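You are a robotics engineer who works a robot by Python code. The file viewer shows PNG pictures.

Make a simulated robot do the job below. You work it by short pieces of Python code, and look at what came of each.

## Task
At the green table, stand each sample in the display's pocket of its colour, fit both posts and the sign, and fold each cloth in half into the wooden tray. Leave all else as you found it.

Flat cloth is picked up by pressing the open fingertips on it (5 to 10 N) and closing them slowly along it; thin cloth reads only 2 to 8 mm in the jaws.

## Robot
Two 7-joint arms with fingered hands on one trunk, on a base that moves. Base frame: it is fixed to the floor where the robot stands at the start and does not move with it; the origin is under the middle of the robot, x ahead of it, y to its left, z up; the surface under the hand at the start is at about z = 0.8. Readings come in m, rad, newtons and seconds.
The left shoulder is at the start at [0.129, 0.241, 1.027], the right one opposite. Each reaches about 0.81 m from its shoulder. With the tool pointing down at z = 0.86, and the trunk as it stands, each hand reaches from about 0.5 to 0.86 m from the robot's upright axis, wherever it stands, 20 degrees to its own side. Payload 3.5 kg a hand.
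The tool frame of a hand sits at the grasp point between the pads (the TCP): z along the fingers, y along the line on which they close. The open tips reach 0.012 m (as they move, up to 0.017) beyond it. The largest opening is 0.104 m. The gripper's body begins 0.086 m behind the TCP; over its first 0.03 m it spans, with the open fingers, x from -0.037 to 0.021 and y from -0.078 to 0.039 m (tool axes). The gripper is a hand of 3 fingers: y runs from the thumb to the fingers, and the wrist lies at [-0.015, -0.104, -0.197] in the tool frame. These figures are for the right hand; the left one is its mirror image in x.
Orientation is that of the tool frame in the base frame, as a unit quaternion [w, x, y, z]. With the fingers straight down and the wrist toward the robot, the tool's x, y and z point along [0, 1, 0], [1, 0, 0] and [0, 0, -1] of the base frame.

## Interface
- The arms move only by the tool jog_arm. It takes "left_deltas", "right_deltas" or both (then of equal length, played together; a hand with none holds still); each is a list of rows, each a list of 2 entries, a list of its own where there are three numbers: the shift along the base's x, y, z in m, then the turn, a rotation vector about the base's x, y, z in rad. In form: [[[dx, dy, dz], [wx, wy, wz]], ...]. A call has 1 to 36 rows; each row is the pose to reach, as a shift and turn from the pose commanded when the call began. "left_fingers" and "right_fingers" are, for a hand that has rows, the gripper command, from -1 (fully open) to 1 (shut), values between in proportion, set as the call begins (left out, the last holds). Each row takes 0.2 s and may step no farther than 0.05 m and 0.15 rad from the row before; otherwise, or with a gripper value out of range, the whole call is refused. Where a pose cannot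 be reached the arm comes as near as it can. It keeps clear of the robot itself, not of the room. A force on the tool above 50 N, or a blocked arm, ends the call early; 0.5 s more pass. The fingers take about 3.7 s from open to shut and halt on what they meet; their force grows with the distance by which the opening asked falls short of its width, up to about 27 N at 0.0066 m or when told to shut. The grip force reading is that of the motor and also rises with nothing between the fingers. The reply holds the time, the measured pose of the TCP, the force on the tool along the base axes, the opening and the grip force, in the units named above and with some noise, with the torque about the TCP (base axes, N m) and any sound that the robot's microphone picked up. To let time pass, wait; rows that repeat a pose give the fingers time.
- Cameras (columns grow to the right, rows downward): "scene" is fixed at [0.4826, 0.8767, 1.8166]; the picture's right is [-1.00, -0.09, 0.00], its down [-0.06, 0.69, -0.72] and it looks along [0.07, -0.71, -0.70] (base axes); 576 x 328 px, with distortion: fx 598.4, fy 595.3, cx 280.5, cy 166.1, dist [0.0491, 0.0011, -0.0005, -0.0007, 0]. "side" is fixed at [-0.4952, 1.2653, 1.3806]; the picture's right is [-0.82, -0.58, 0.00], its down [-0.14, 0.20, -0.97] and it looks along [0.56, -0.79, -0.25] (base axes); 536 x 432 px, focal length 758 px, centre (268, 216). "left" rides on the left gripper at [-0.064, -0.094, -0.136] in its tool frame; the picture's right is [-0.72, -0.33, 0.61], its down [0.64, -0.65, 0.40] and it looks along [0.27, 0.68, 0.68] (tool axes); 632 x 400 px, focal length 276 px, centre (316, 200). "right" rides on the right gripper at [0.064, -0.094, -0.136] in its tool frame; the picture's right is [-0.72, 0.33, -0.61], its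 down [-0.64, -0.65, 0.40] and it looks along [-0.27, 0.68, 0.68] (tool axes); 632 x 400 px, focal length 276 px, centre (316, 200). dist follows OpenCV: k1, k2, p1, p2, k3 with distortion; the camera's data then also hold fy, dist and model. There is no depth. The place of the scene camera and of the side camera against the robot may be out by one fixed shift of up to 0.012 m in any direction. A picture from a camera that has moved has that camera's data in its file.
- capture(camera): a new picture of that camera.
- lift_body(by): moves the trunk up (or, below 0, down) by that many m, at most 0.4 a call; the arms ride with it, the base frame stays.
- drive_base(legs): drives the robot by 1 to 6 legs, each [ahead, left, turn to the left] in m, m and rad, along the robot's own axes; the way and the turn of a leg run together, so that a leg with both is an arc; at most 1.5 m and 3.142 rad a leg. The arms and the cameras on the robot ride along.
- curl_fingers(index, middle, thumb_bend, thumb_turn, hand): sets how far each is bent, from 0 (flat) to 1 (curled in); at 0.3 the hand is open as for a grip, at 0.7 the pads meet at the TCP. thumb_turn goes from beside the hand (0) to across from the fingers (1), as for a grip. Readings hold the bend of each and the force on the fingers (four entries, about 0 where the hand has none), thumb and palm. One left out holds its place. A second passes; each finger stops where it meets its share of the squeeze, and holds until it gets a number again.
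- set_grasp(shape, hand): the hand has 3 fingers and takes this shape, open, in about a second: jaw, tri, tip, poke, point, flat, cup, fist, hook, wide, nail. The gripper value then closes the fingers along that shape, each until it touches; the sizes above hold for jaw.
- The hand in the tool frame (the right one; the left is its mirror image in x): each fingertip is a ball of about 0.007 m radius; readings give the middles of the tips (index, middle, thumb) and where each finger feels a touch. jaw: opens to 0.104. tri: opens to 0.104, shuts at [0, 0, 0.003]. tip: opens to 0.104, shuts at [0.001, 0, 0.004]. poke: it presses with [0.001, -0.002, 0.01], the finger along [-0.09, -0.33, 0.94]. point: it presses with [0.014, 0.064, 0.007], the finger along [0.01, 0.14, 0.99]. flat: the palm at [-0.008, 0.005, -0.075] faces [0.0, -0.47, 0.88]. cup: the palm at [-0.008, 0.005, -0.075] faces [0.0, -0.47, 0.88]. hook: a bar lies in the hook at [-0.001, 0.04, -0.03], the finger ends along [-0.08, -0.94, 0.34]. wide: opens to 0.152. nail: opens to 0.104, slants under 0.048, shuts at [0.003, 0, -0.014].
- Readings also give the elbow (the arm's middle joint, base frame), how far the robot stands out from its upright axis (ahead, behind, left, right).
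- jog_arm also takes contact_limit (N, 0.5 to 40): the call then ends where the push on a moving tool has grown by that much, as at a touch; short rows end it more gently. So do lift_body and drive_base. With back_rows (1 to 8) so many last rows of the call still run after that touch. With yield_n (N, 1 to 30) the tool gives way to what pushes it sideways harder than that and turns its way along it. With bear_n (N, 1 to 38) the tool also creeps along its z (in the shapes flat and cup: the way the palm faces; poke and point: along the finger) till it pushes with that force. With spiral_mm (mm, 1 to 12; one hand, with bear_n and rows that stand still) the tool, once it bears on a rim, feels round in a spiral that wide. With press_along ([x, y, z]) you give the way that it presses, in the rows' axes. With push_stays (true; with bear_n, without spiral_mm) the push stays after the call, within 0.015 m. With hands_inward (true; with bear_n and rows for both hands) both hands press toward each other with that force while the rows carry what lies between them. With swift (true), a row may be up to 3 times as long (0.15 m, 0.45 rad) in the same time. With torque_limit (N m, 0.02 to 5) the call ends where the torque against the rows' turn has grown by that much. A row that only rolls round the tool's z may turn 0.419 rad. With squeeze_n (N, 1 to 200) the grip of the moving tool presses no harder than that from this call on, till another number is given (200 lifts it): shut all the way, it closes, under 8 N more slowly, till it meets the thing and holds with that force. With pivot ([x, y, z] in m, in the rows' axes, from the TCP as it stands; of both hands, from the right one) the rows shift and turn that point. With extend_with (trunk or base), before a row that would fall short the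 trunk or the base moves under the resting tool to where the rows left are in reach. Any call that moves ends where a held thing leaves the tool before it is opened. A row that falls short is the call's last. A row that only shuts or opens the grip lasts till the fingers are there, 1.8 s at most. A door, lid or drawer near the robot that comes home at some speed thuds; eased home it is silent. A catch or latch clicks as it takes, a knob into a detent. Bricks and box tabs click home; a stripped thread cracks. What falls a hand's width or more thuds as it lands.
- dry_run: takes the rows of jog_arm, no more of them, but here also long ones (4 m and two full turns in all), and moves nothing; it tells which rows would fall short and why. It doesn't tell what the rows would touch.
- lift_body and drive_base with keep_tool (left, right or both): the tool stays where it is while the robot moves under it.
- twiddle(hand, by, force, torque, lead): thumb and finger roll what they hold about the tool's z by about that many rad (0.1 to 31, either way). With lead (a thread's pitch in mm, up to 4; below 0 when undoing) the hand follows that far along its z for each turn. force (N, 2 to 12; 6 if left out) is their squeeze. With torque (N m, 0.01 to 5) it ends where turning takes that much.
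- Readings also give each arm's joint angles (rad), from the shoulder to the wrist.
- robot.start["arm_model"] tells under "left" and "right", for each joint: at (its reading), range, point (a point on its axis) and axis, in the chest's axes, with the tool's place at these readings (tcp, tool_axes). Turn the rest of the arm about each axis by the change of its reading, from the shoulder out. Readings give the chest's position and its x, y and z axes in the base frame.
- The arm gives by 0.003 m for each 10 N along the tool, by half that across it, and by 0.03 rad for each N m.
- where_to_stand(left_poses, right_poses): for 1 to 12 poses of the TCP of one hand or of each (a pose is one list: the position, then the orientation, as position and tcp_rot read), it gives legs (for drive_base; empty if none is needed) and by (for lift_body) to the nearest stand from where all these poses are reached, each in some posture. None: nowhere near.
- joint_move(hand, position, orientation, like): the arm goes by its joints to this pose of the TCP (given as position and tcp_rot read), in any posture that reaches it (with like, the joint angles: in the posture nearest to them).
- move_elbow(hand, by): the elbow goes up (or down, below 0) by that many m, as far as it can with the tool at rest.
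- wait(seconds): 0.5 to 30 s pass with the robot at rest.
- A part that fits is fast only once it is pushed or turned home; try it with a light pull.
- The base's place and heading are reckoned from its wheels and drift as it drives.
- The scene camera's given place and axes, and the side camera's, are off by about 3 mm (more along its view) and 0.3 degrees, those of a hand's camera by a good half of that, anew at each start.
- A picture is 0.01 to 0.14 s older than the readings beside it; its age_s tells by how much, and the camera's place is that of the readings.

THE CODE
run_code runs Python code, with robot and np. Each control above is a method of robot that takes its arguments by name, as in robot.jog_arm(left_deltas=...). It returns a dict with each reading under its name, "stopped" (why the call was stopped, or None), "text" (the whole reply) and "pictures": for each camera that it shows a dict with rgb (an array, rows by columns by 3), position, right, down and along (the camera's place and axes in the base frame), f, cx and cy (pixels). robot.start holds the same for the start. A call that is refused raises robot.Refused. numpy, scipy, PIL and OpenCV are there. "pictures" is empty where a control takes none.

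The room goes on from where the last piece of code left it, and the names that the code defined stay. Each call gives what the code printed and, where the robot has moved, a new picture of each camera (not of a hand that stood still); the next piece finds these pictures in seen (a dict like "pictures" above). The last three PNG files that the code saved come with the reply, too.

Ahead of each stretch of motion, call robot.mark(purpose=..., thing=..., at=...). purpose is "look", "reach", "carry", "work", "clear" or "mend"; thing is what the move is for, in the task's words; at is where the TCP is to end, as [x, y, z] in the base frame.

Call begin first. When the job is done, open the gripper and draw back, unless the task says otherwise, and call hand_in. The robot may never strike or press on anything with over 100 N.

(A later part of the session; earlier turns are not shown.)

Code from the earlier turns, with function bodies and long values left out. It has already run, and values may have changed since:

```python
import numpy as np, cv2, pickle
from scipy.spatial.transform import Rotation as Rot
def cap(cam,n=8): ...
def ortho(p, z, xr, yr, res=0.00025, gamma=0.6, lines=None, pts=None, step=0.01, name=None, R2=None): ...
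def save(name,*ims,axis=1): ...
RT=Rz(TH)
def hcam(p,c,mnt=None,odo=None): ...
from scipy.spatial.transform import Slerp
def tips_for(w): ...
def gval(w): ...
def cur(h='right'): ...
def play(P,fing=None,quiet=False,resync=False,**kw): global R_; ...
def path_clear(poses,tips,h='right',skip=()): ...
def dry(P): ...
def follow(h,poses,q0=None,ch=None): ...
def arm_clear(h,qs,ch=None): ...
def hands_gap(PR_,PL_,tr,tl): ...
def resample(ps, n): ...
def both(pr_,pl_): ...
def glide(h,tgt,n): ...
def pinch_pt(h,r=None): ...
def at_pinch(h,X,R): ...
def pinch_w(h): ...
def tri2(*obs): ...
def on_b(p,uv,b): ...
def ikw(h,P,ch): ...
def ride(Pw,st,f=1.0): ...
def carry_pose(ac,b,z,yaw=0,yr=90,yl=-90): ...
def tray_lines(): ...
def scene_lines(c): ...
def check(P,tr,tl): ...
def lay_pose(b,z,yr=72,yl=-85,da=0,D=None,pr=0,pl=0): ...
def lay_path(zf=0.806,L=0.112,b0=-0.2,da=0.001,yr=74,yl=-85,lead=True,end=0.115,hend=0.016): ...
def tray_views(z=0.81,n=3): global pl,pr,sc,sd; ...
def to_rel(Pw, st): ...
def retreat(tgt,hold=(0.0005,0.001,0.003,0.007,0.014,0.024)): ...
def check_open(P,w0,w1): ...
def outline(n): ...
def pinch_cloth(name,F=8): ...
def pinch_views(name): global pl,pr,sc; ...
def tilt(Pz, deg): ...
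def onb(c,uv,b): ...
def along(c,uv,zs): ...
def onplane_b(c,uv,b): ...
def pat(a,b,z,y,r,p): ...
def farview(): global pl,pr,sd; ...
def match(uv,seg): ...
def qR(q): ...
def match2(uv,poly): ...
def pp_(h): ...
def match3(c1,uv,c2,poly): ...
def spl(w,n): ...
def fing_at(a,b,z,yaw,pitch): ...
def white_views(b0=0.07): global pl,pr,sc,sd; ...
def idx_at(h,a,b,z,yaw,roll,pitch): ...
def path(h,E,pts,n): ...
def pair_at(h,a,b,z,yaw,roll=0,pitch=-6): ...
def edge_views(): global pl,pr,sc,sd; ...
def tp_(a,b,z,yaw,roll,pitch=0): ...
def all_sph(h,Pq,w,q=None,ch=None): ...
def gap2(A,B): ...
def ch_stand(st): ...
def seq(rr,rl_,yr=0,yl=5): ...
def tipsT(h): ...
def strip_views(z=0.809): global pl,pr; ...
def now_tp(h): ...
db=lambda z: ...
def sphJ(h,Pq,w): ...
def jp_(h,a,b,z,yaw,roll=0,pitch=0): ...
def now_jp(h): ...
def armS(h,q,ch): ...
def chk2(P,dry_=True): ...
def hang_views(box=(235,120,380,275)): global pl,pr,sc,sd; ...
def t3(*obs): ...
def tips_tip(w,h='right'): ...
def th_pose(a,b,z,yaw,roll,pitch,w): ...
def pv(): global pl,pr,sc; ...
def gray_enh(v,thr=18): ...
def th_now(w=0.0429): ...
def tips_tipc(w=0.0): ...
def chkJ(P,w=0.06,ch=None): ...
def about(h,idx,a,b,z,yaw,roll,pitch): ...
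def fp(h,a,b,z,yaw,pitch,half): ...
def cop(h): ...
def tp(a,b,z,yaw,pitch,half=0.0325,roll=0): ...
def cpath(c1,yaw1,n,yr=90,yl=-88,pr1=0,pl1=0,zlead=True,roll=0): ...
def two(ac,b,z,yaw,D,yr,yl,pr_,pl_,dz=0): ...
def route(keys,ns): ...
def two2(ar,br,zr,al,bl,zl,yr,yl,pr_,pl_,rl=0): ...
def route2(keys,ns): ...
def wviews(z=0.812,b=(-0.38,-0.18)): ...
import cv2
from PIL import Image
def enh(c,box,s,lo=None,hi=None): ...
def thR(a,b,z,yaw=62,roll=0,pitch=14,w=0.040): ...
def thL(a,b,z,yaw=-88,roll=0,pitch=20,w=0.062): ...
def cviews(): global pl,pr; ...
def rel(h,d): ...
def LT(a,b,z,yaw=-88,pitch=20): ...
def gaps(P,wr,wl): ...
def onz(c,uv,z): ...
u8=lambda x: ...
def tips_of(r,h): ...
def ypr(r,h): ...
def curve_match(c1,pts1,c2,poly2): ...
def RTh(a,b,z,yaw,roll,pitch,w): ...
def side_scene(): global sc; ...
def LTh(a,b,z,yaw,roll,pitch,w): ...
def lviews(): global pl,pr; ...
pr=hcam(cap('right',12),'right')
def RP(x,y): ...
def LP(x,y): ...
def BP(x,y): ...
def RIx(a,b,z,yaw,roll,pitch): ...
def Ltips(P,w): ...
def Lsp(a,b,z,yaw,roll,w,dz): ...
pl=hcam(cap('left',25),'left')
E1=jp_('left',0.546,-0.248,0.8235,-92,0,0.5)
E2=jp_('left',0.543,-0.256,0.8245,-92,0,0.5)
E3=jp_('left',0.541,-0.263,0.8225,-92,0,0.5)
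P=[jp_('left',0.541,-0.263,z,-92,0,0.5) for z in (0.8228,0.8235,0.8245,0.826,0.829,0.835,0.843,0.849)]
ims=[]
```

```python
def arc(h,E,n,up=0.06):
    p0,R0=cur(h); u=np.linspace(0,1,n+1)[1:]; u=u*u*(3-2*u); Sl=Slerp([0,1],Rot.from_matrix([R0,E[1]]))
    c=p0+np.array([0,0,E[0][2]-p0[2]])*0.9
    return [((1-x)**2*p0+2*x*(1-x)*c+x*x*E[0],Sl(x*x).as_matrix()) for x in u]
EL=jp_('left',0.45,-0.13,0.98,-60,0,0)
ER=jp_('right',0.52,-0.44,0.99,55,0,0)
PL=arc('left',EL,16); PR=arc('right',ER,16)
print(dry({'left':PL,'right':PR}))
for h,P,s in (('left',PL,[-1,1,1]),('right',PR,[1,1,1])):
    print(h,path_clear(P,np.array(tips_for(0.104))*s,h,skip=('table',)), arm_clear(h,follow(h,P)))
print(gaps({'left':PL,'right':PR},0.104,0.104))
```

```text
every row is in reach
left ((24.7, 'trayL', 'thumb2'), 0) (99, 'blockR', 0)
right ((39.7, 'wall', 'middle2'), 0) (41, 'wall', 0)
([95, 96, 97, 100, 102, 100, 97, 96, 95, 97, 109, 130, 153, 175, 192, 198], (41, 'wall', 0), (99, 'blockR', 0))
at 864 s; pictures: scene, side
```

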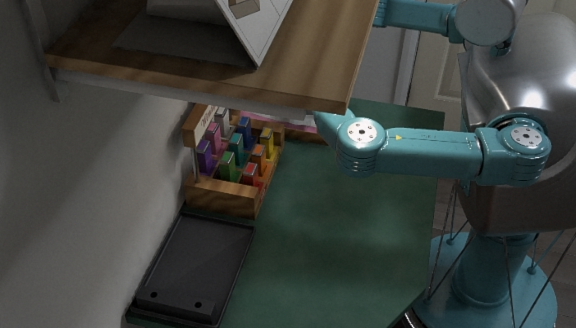

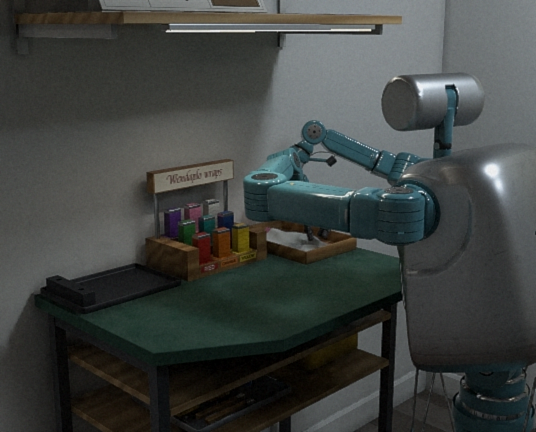

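```python
robot.mark(purpose='clear',thing='cloths in the wooden tray',at=[float(x) for x in EL[0]])
r=play({'left':PL,'right':PR},{'left':-1,'right':-1})
pl=hcam(cap('left',10),'left'); pr=hcam(cap('right',10),'right')
save('a.png',*[ortho(c,0.812,(0.48,0.79),(-0.38,-0.16),res=0.00035,R2=RT,step=0.02) for c in(pr,pl)])
Image.fromarray(enh(pl,(0,0,632,400),2.5)).save('b.png')
Image.fromarray(enh(pr,(0,0,632,400),2.5)).save('c.png')
```

```text
left err mm [-0.5  0.1 -0.7] deg [0.05 0.36 0.07]
right err mm [-1.3 -0.1 -0.2] deg [-0.04 -0.11 -0.  ]
t 868.1 stopped None
left p [0.4185, -0.2112, 0.9823] F [-0.6, -1.0, 0.3] M [0.15, -0.07, 0.04] w 0.0957 gf 0.1 bend [0.31, 0.3, 0.34, 0.97] ff [0.0, 0.0, 0.0, 0.0, 0.1, 0.0]
right p [0.4337, -0.5269, 0.9928] F [0.5, 0.2, -0.7] M [0.02, 0.05, 0.02] w 0.0981 gf 0.1 bend [0.31, 0.3, 0.33, 0.98] ff [0.1, 0.0, 0.0, 0.1, 0.0, 0.0]
left joints allow a turn about the tool's z of: [2.967, -3.316] | right joints allow a turn about the tool's z of: [3.142, -2.793]
at 882 s; pictures: scene, right, left, side, a.png, b.png, c.png
```

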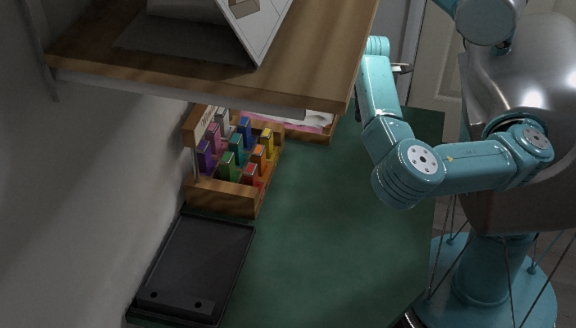

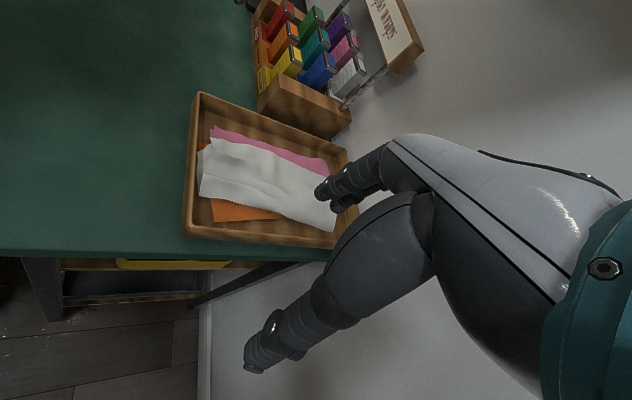

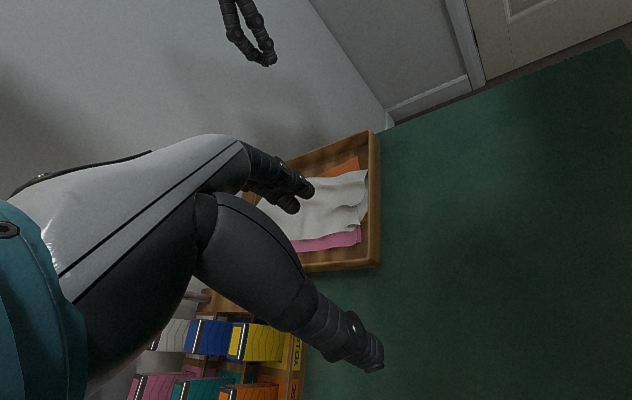

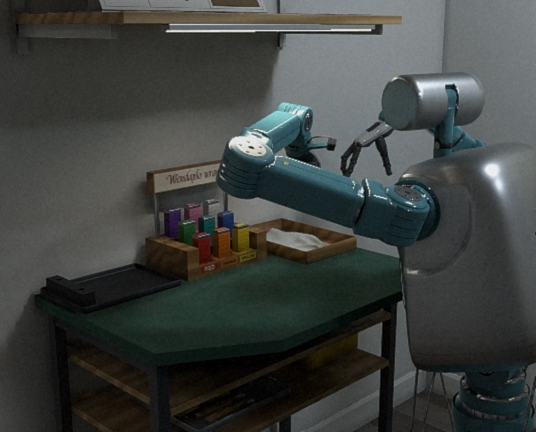

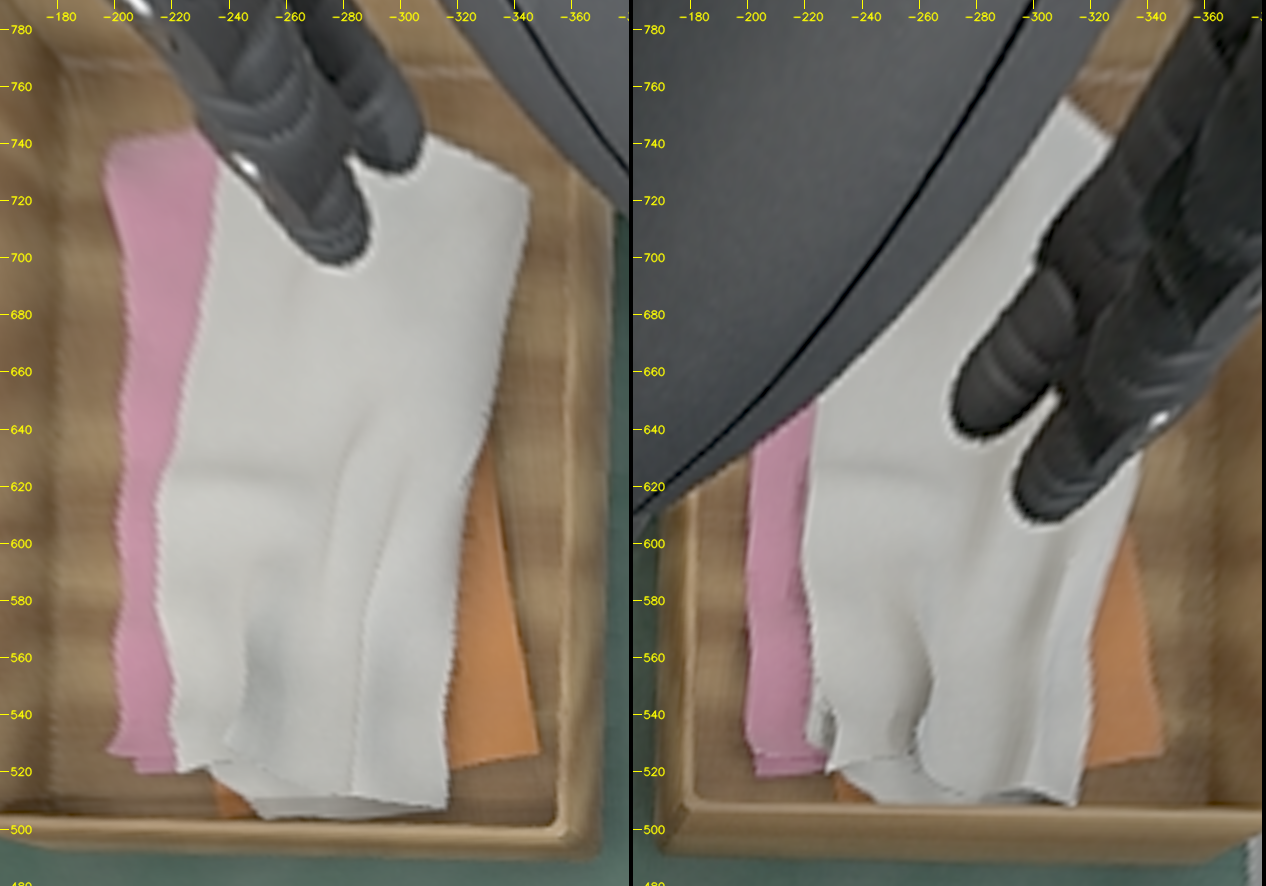

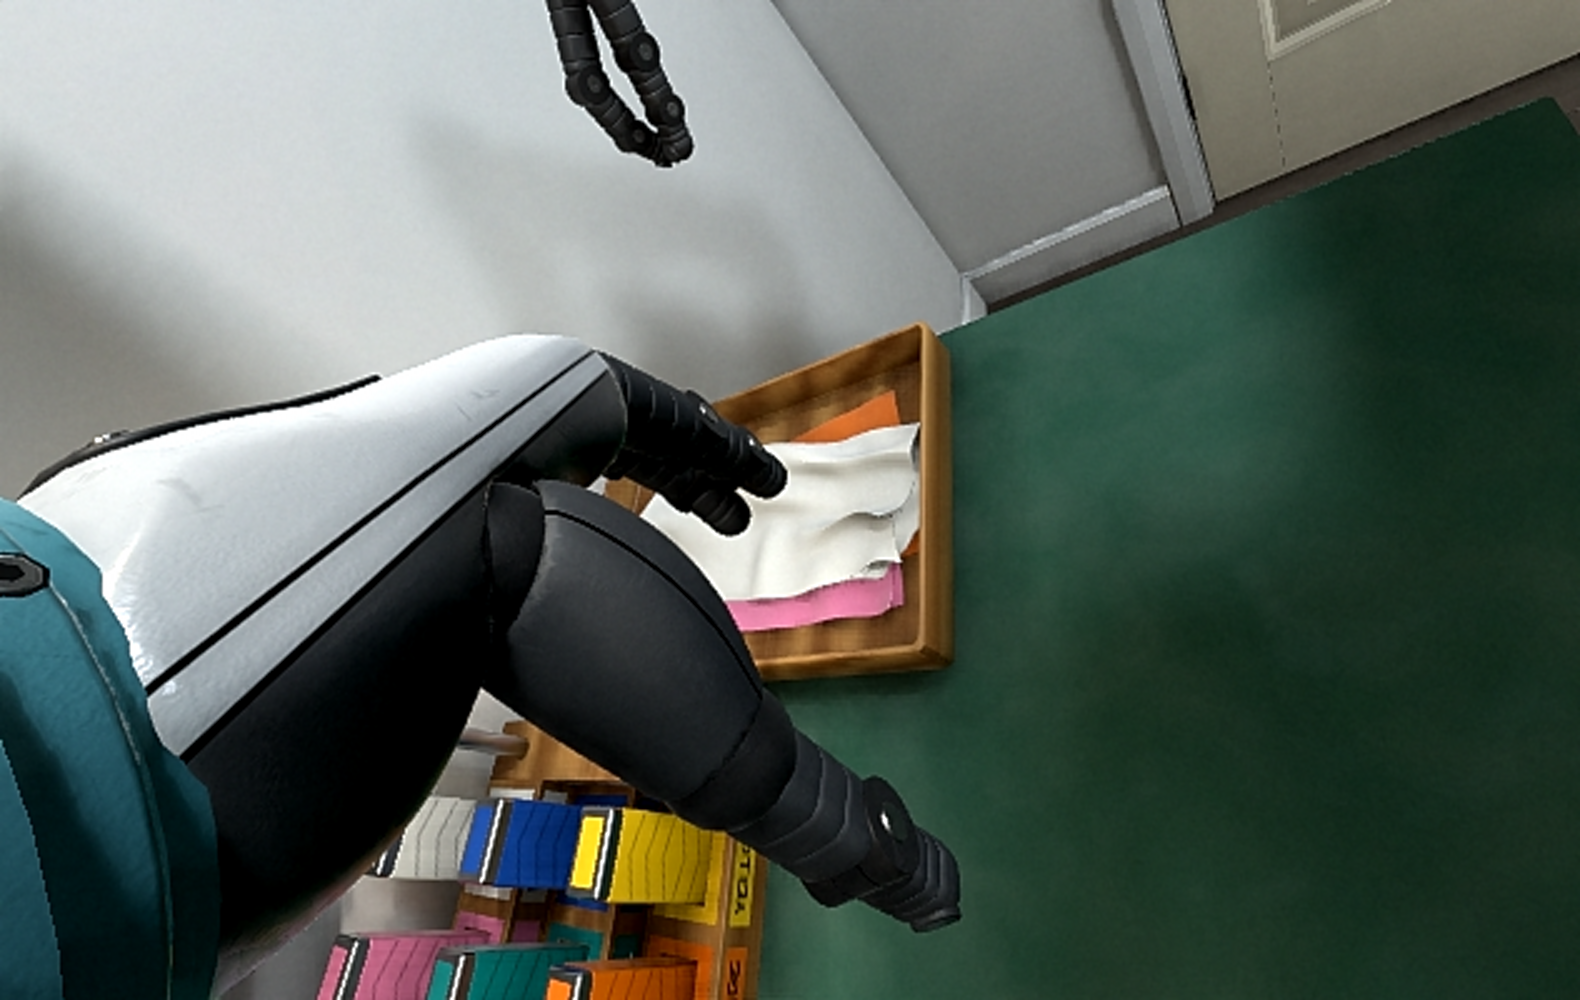

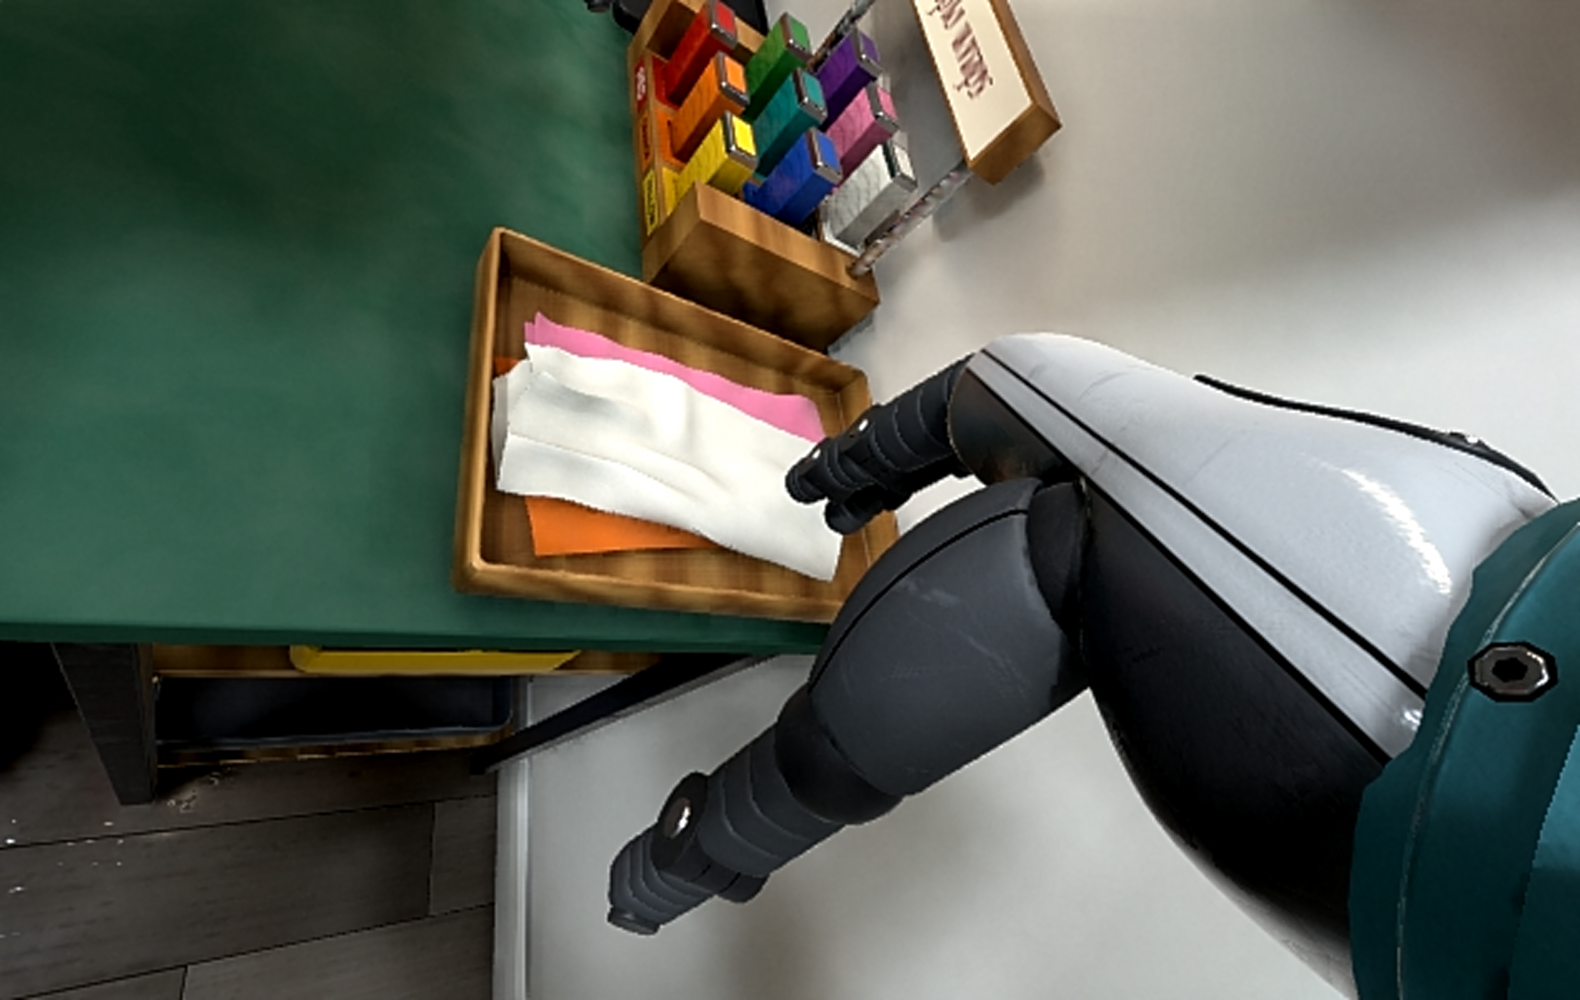

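```python
sc=cap('scene',10); sd=cap('side',10)
s0=robot.start['pictures']
def g(im,s): 
    return cv2.resize((255*(np.array(im,np.float32)/255)**0.65),None,fx=s,fy=s,interpolation=cv2.INTER_CUBIC).clip(0,255).astype(np.uint8)
Image.fromarray(np.vstack([g(s0['scene']['rgb'],2),g(sc['rgb'],2)])).save('a.png')
Image.fromarray(np.vstack([g(s0['side']['rgb'][140:432,0:440],2.6),g(sd['rgb'][140:432,0:440],2.6)])).save('b.png')
Image.fromarray(g(sd['rgb'][150:295,130:370],6)).save('c.png')
```

```text
at 896 s; pictures: a.png, b.png, c.png
```

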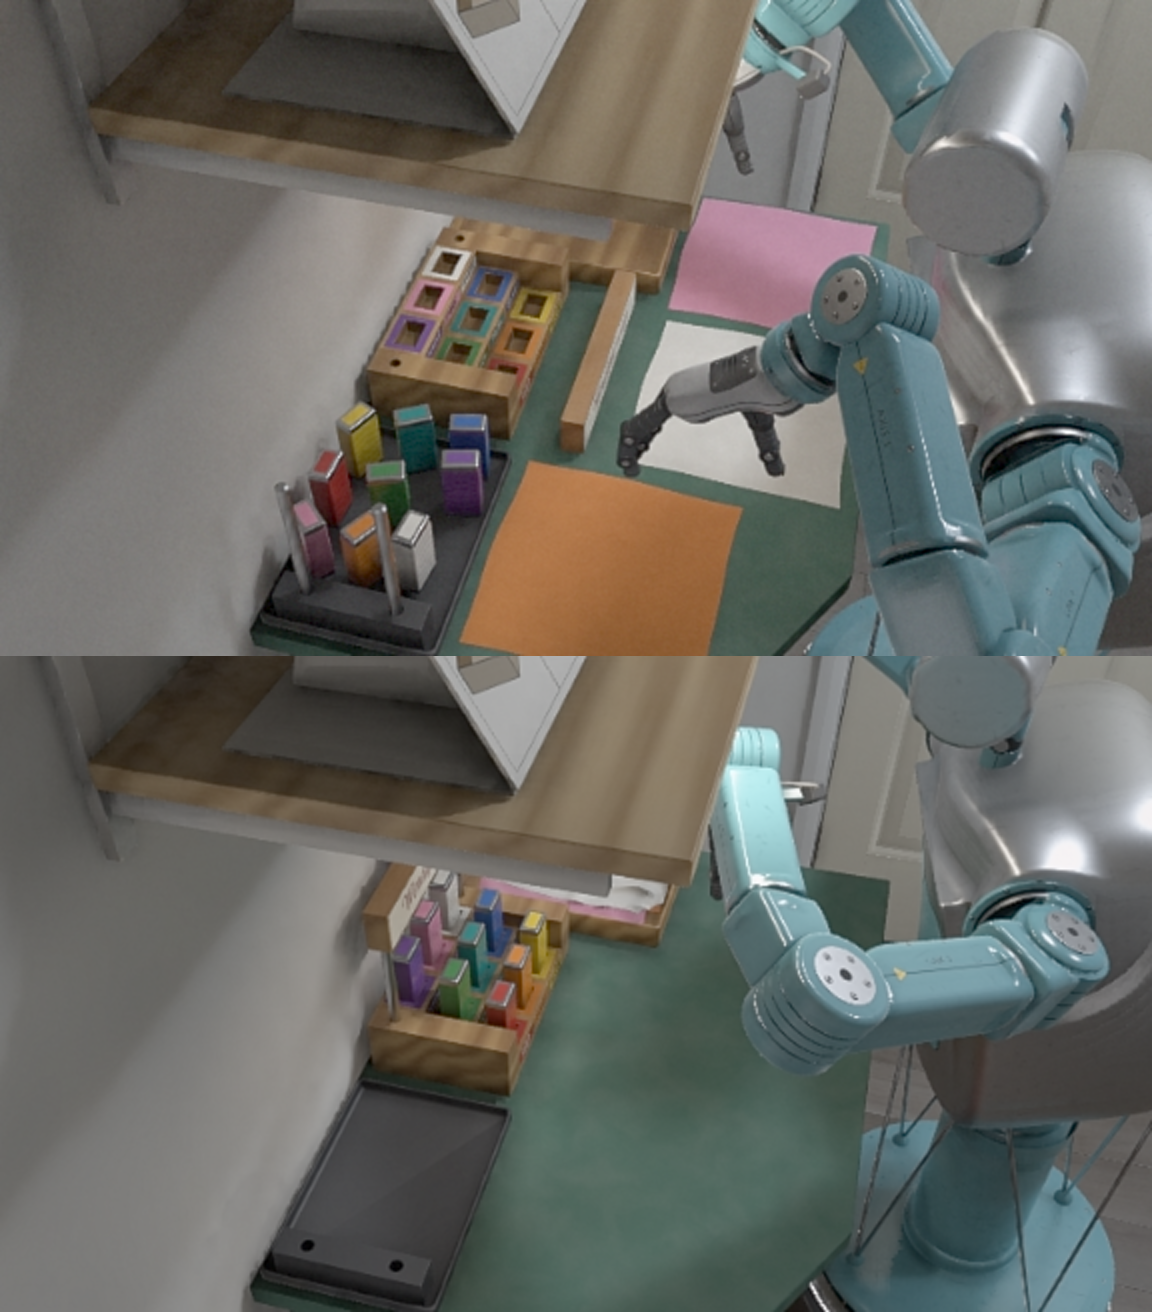

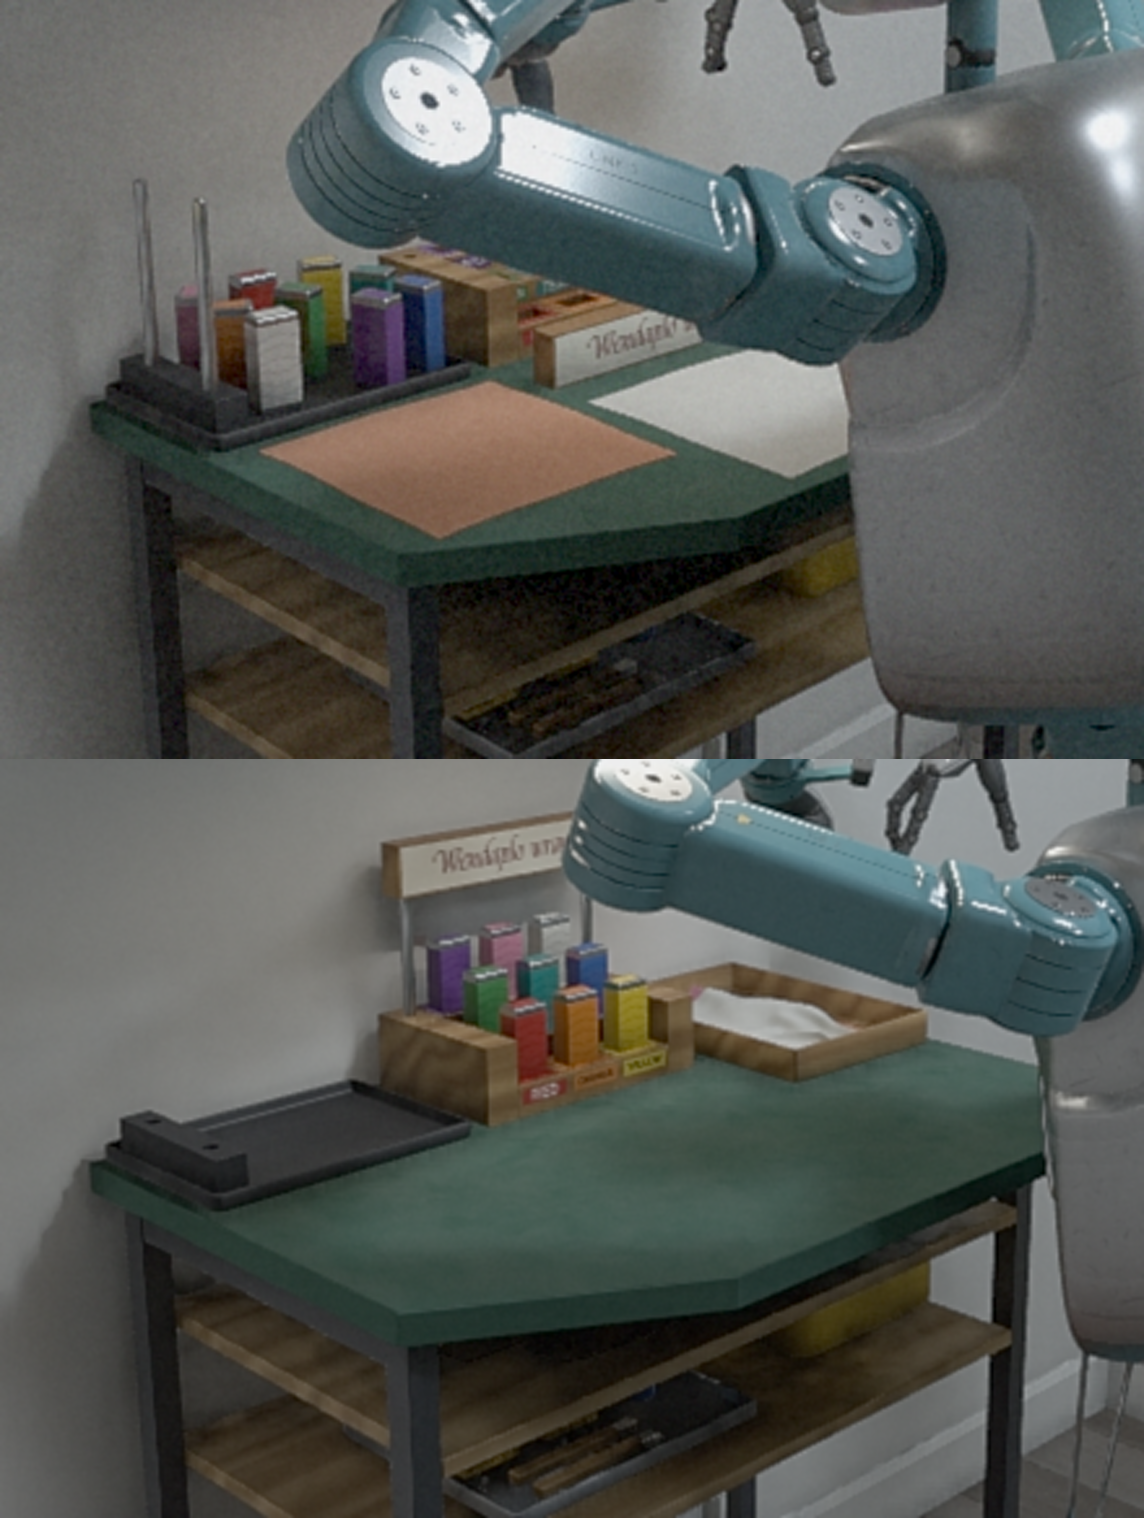

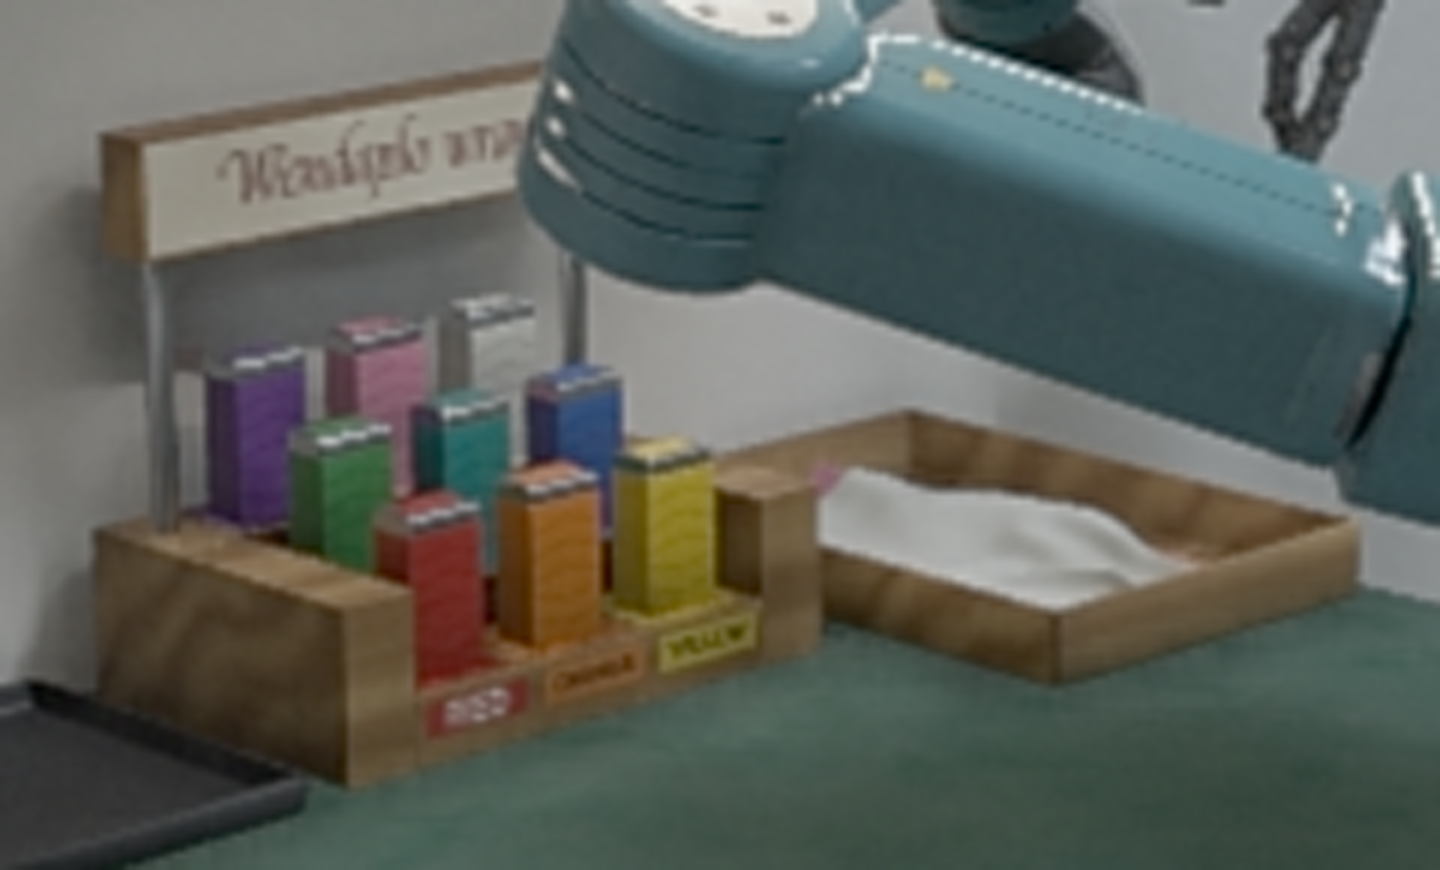

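Request:
hand_in()

```text
Handed in.
```

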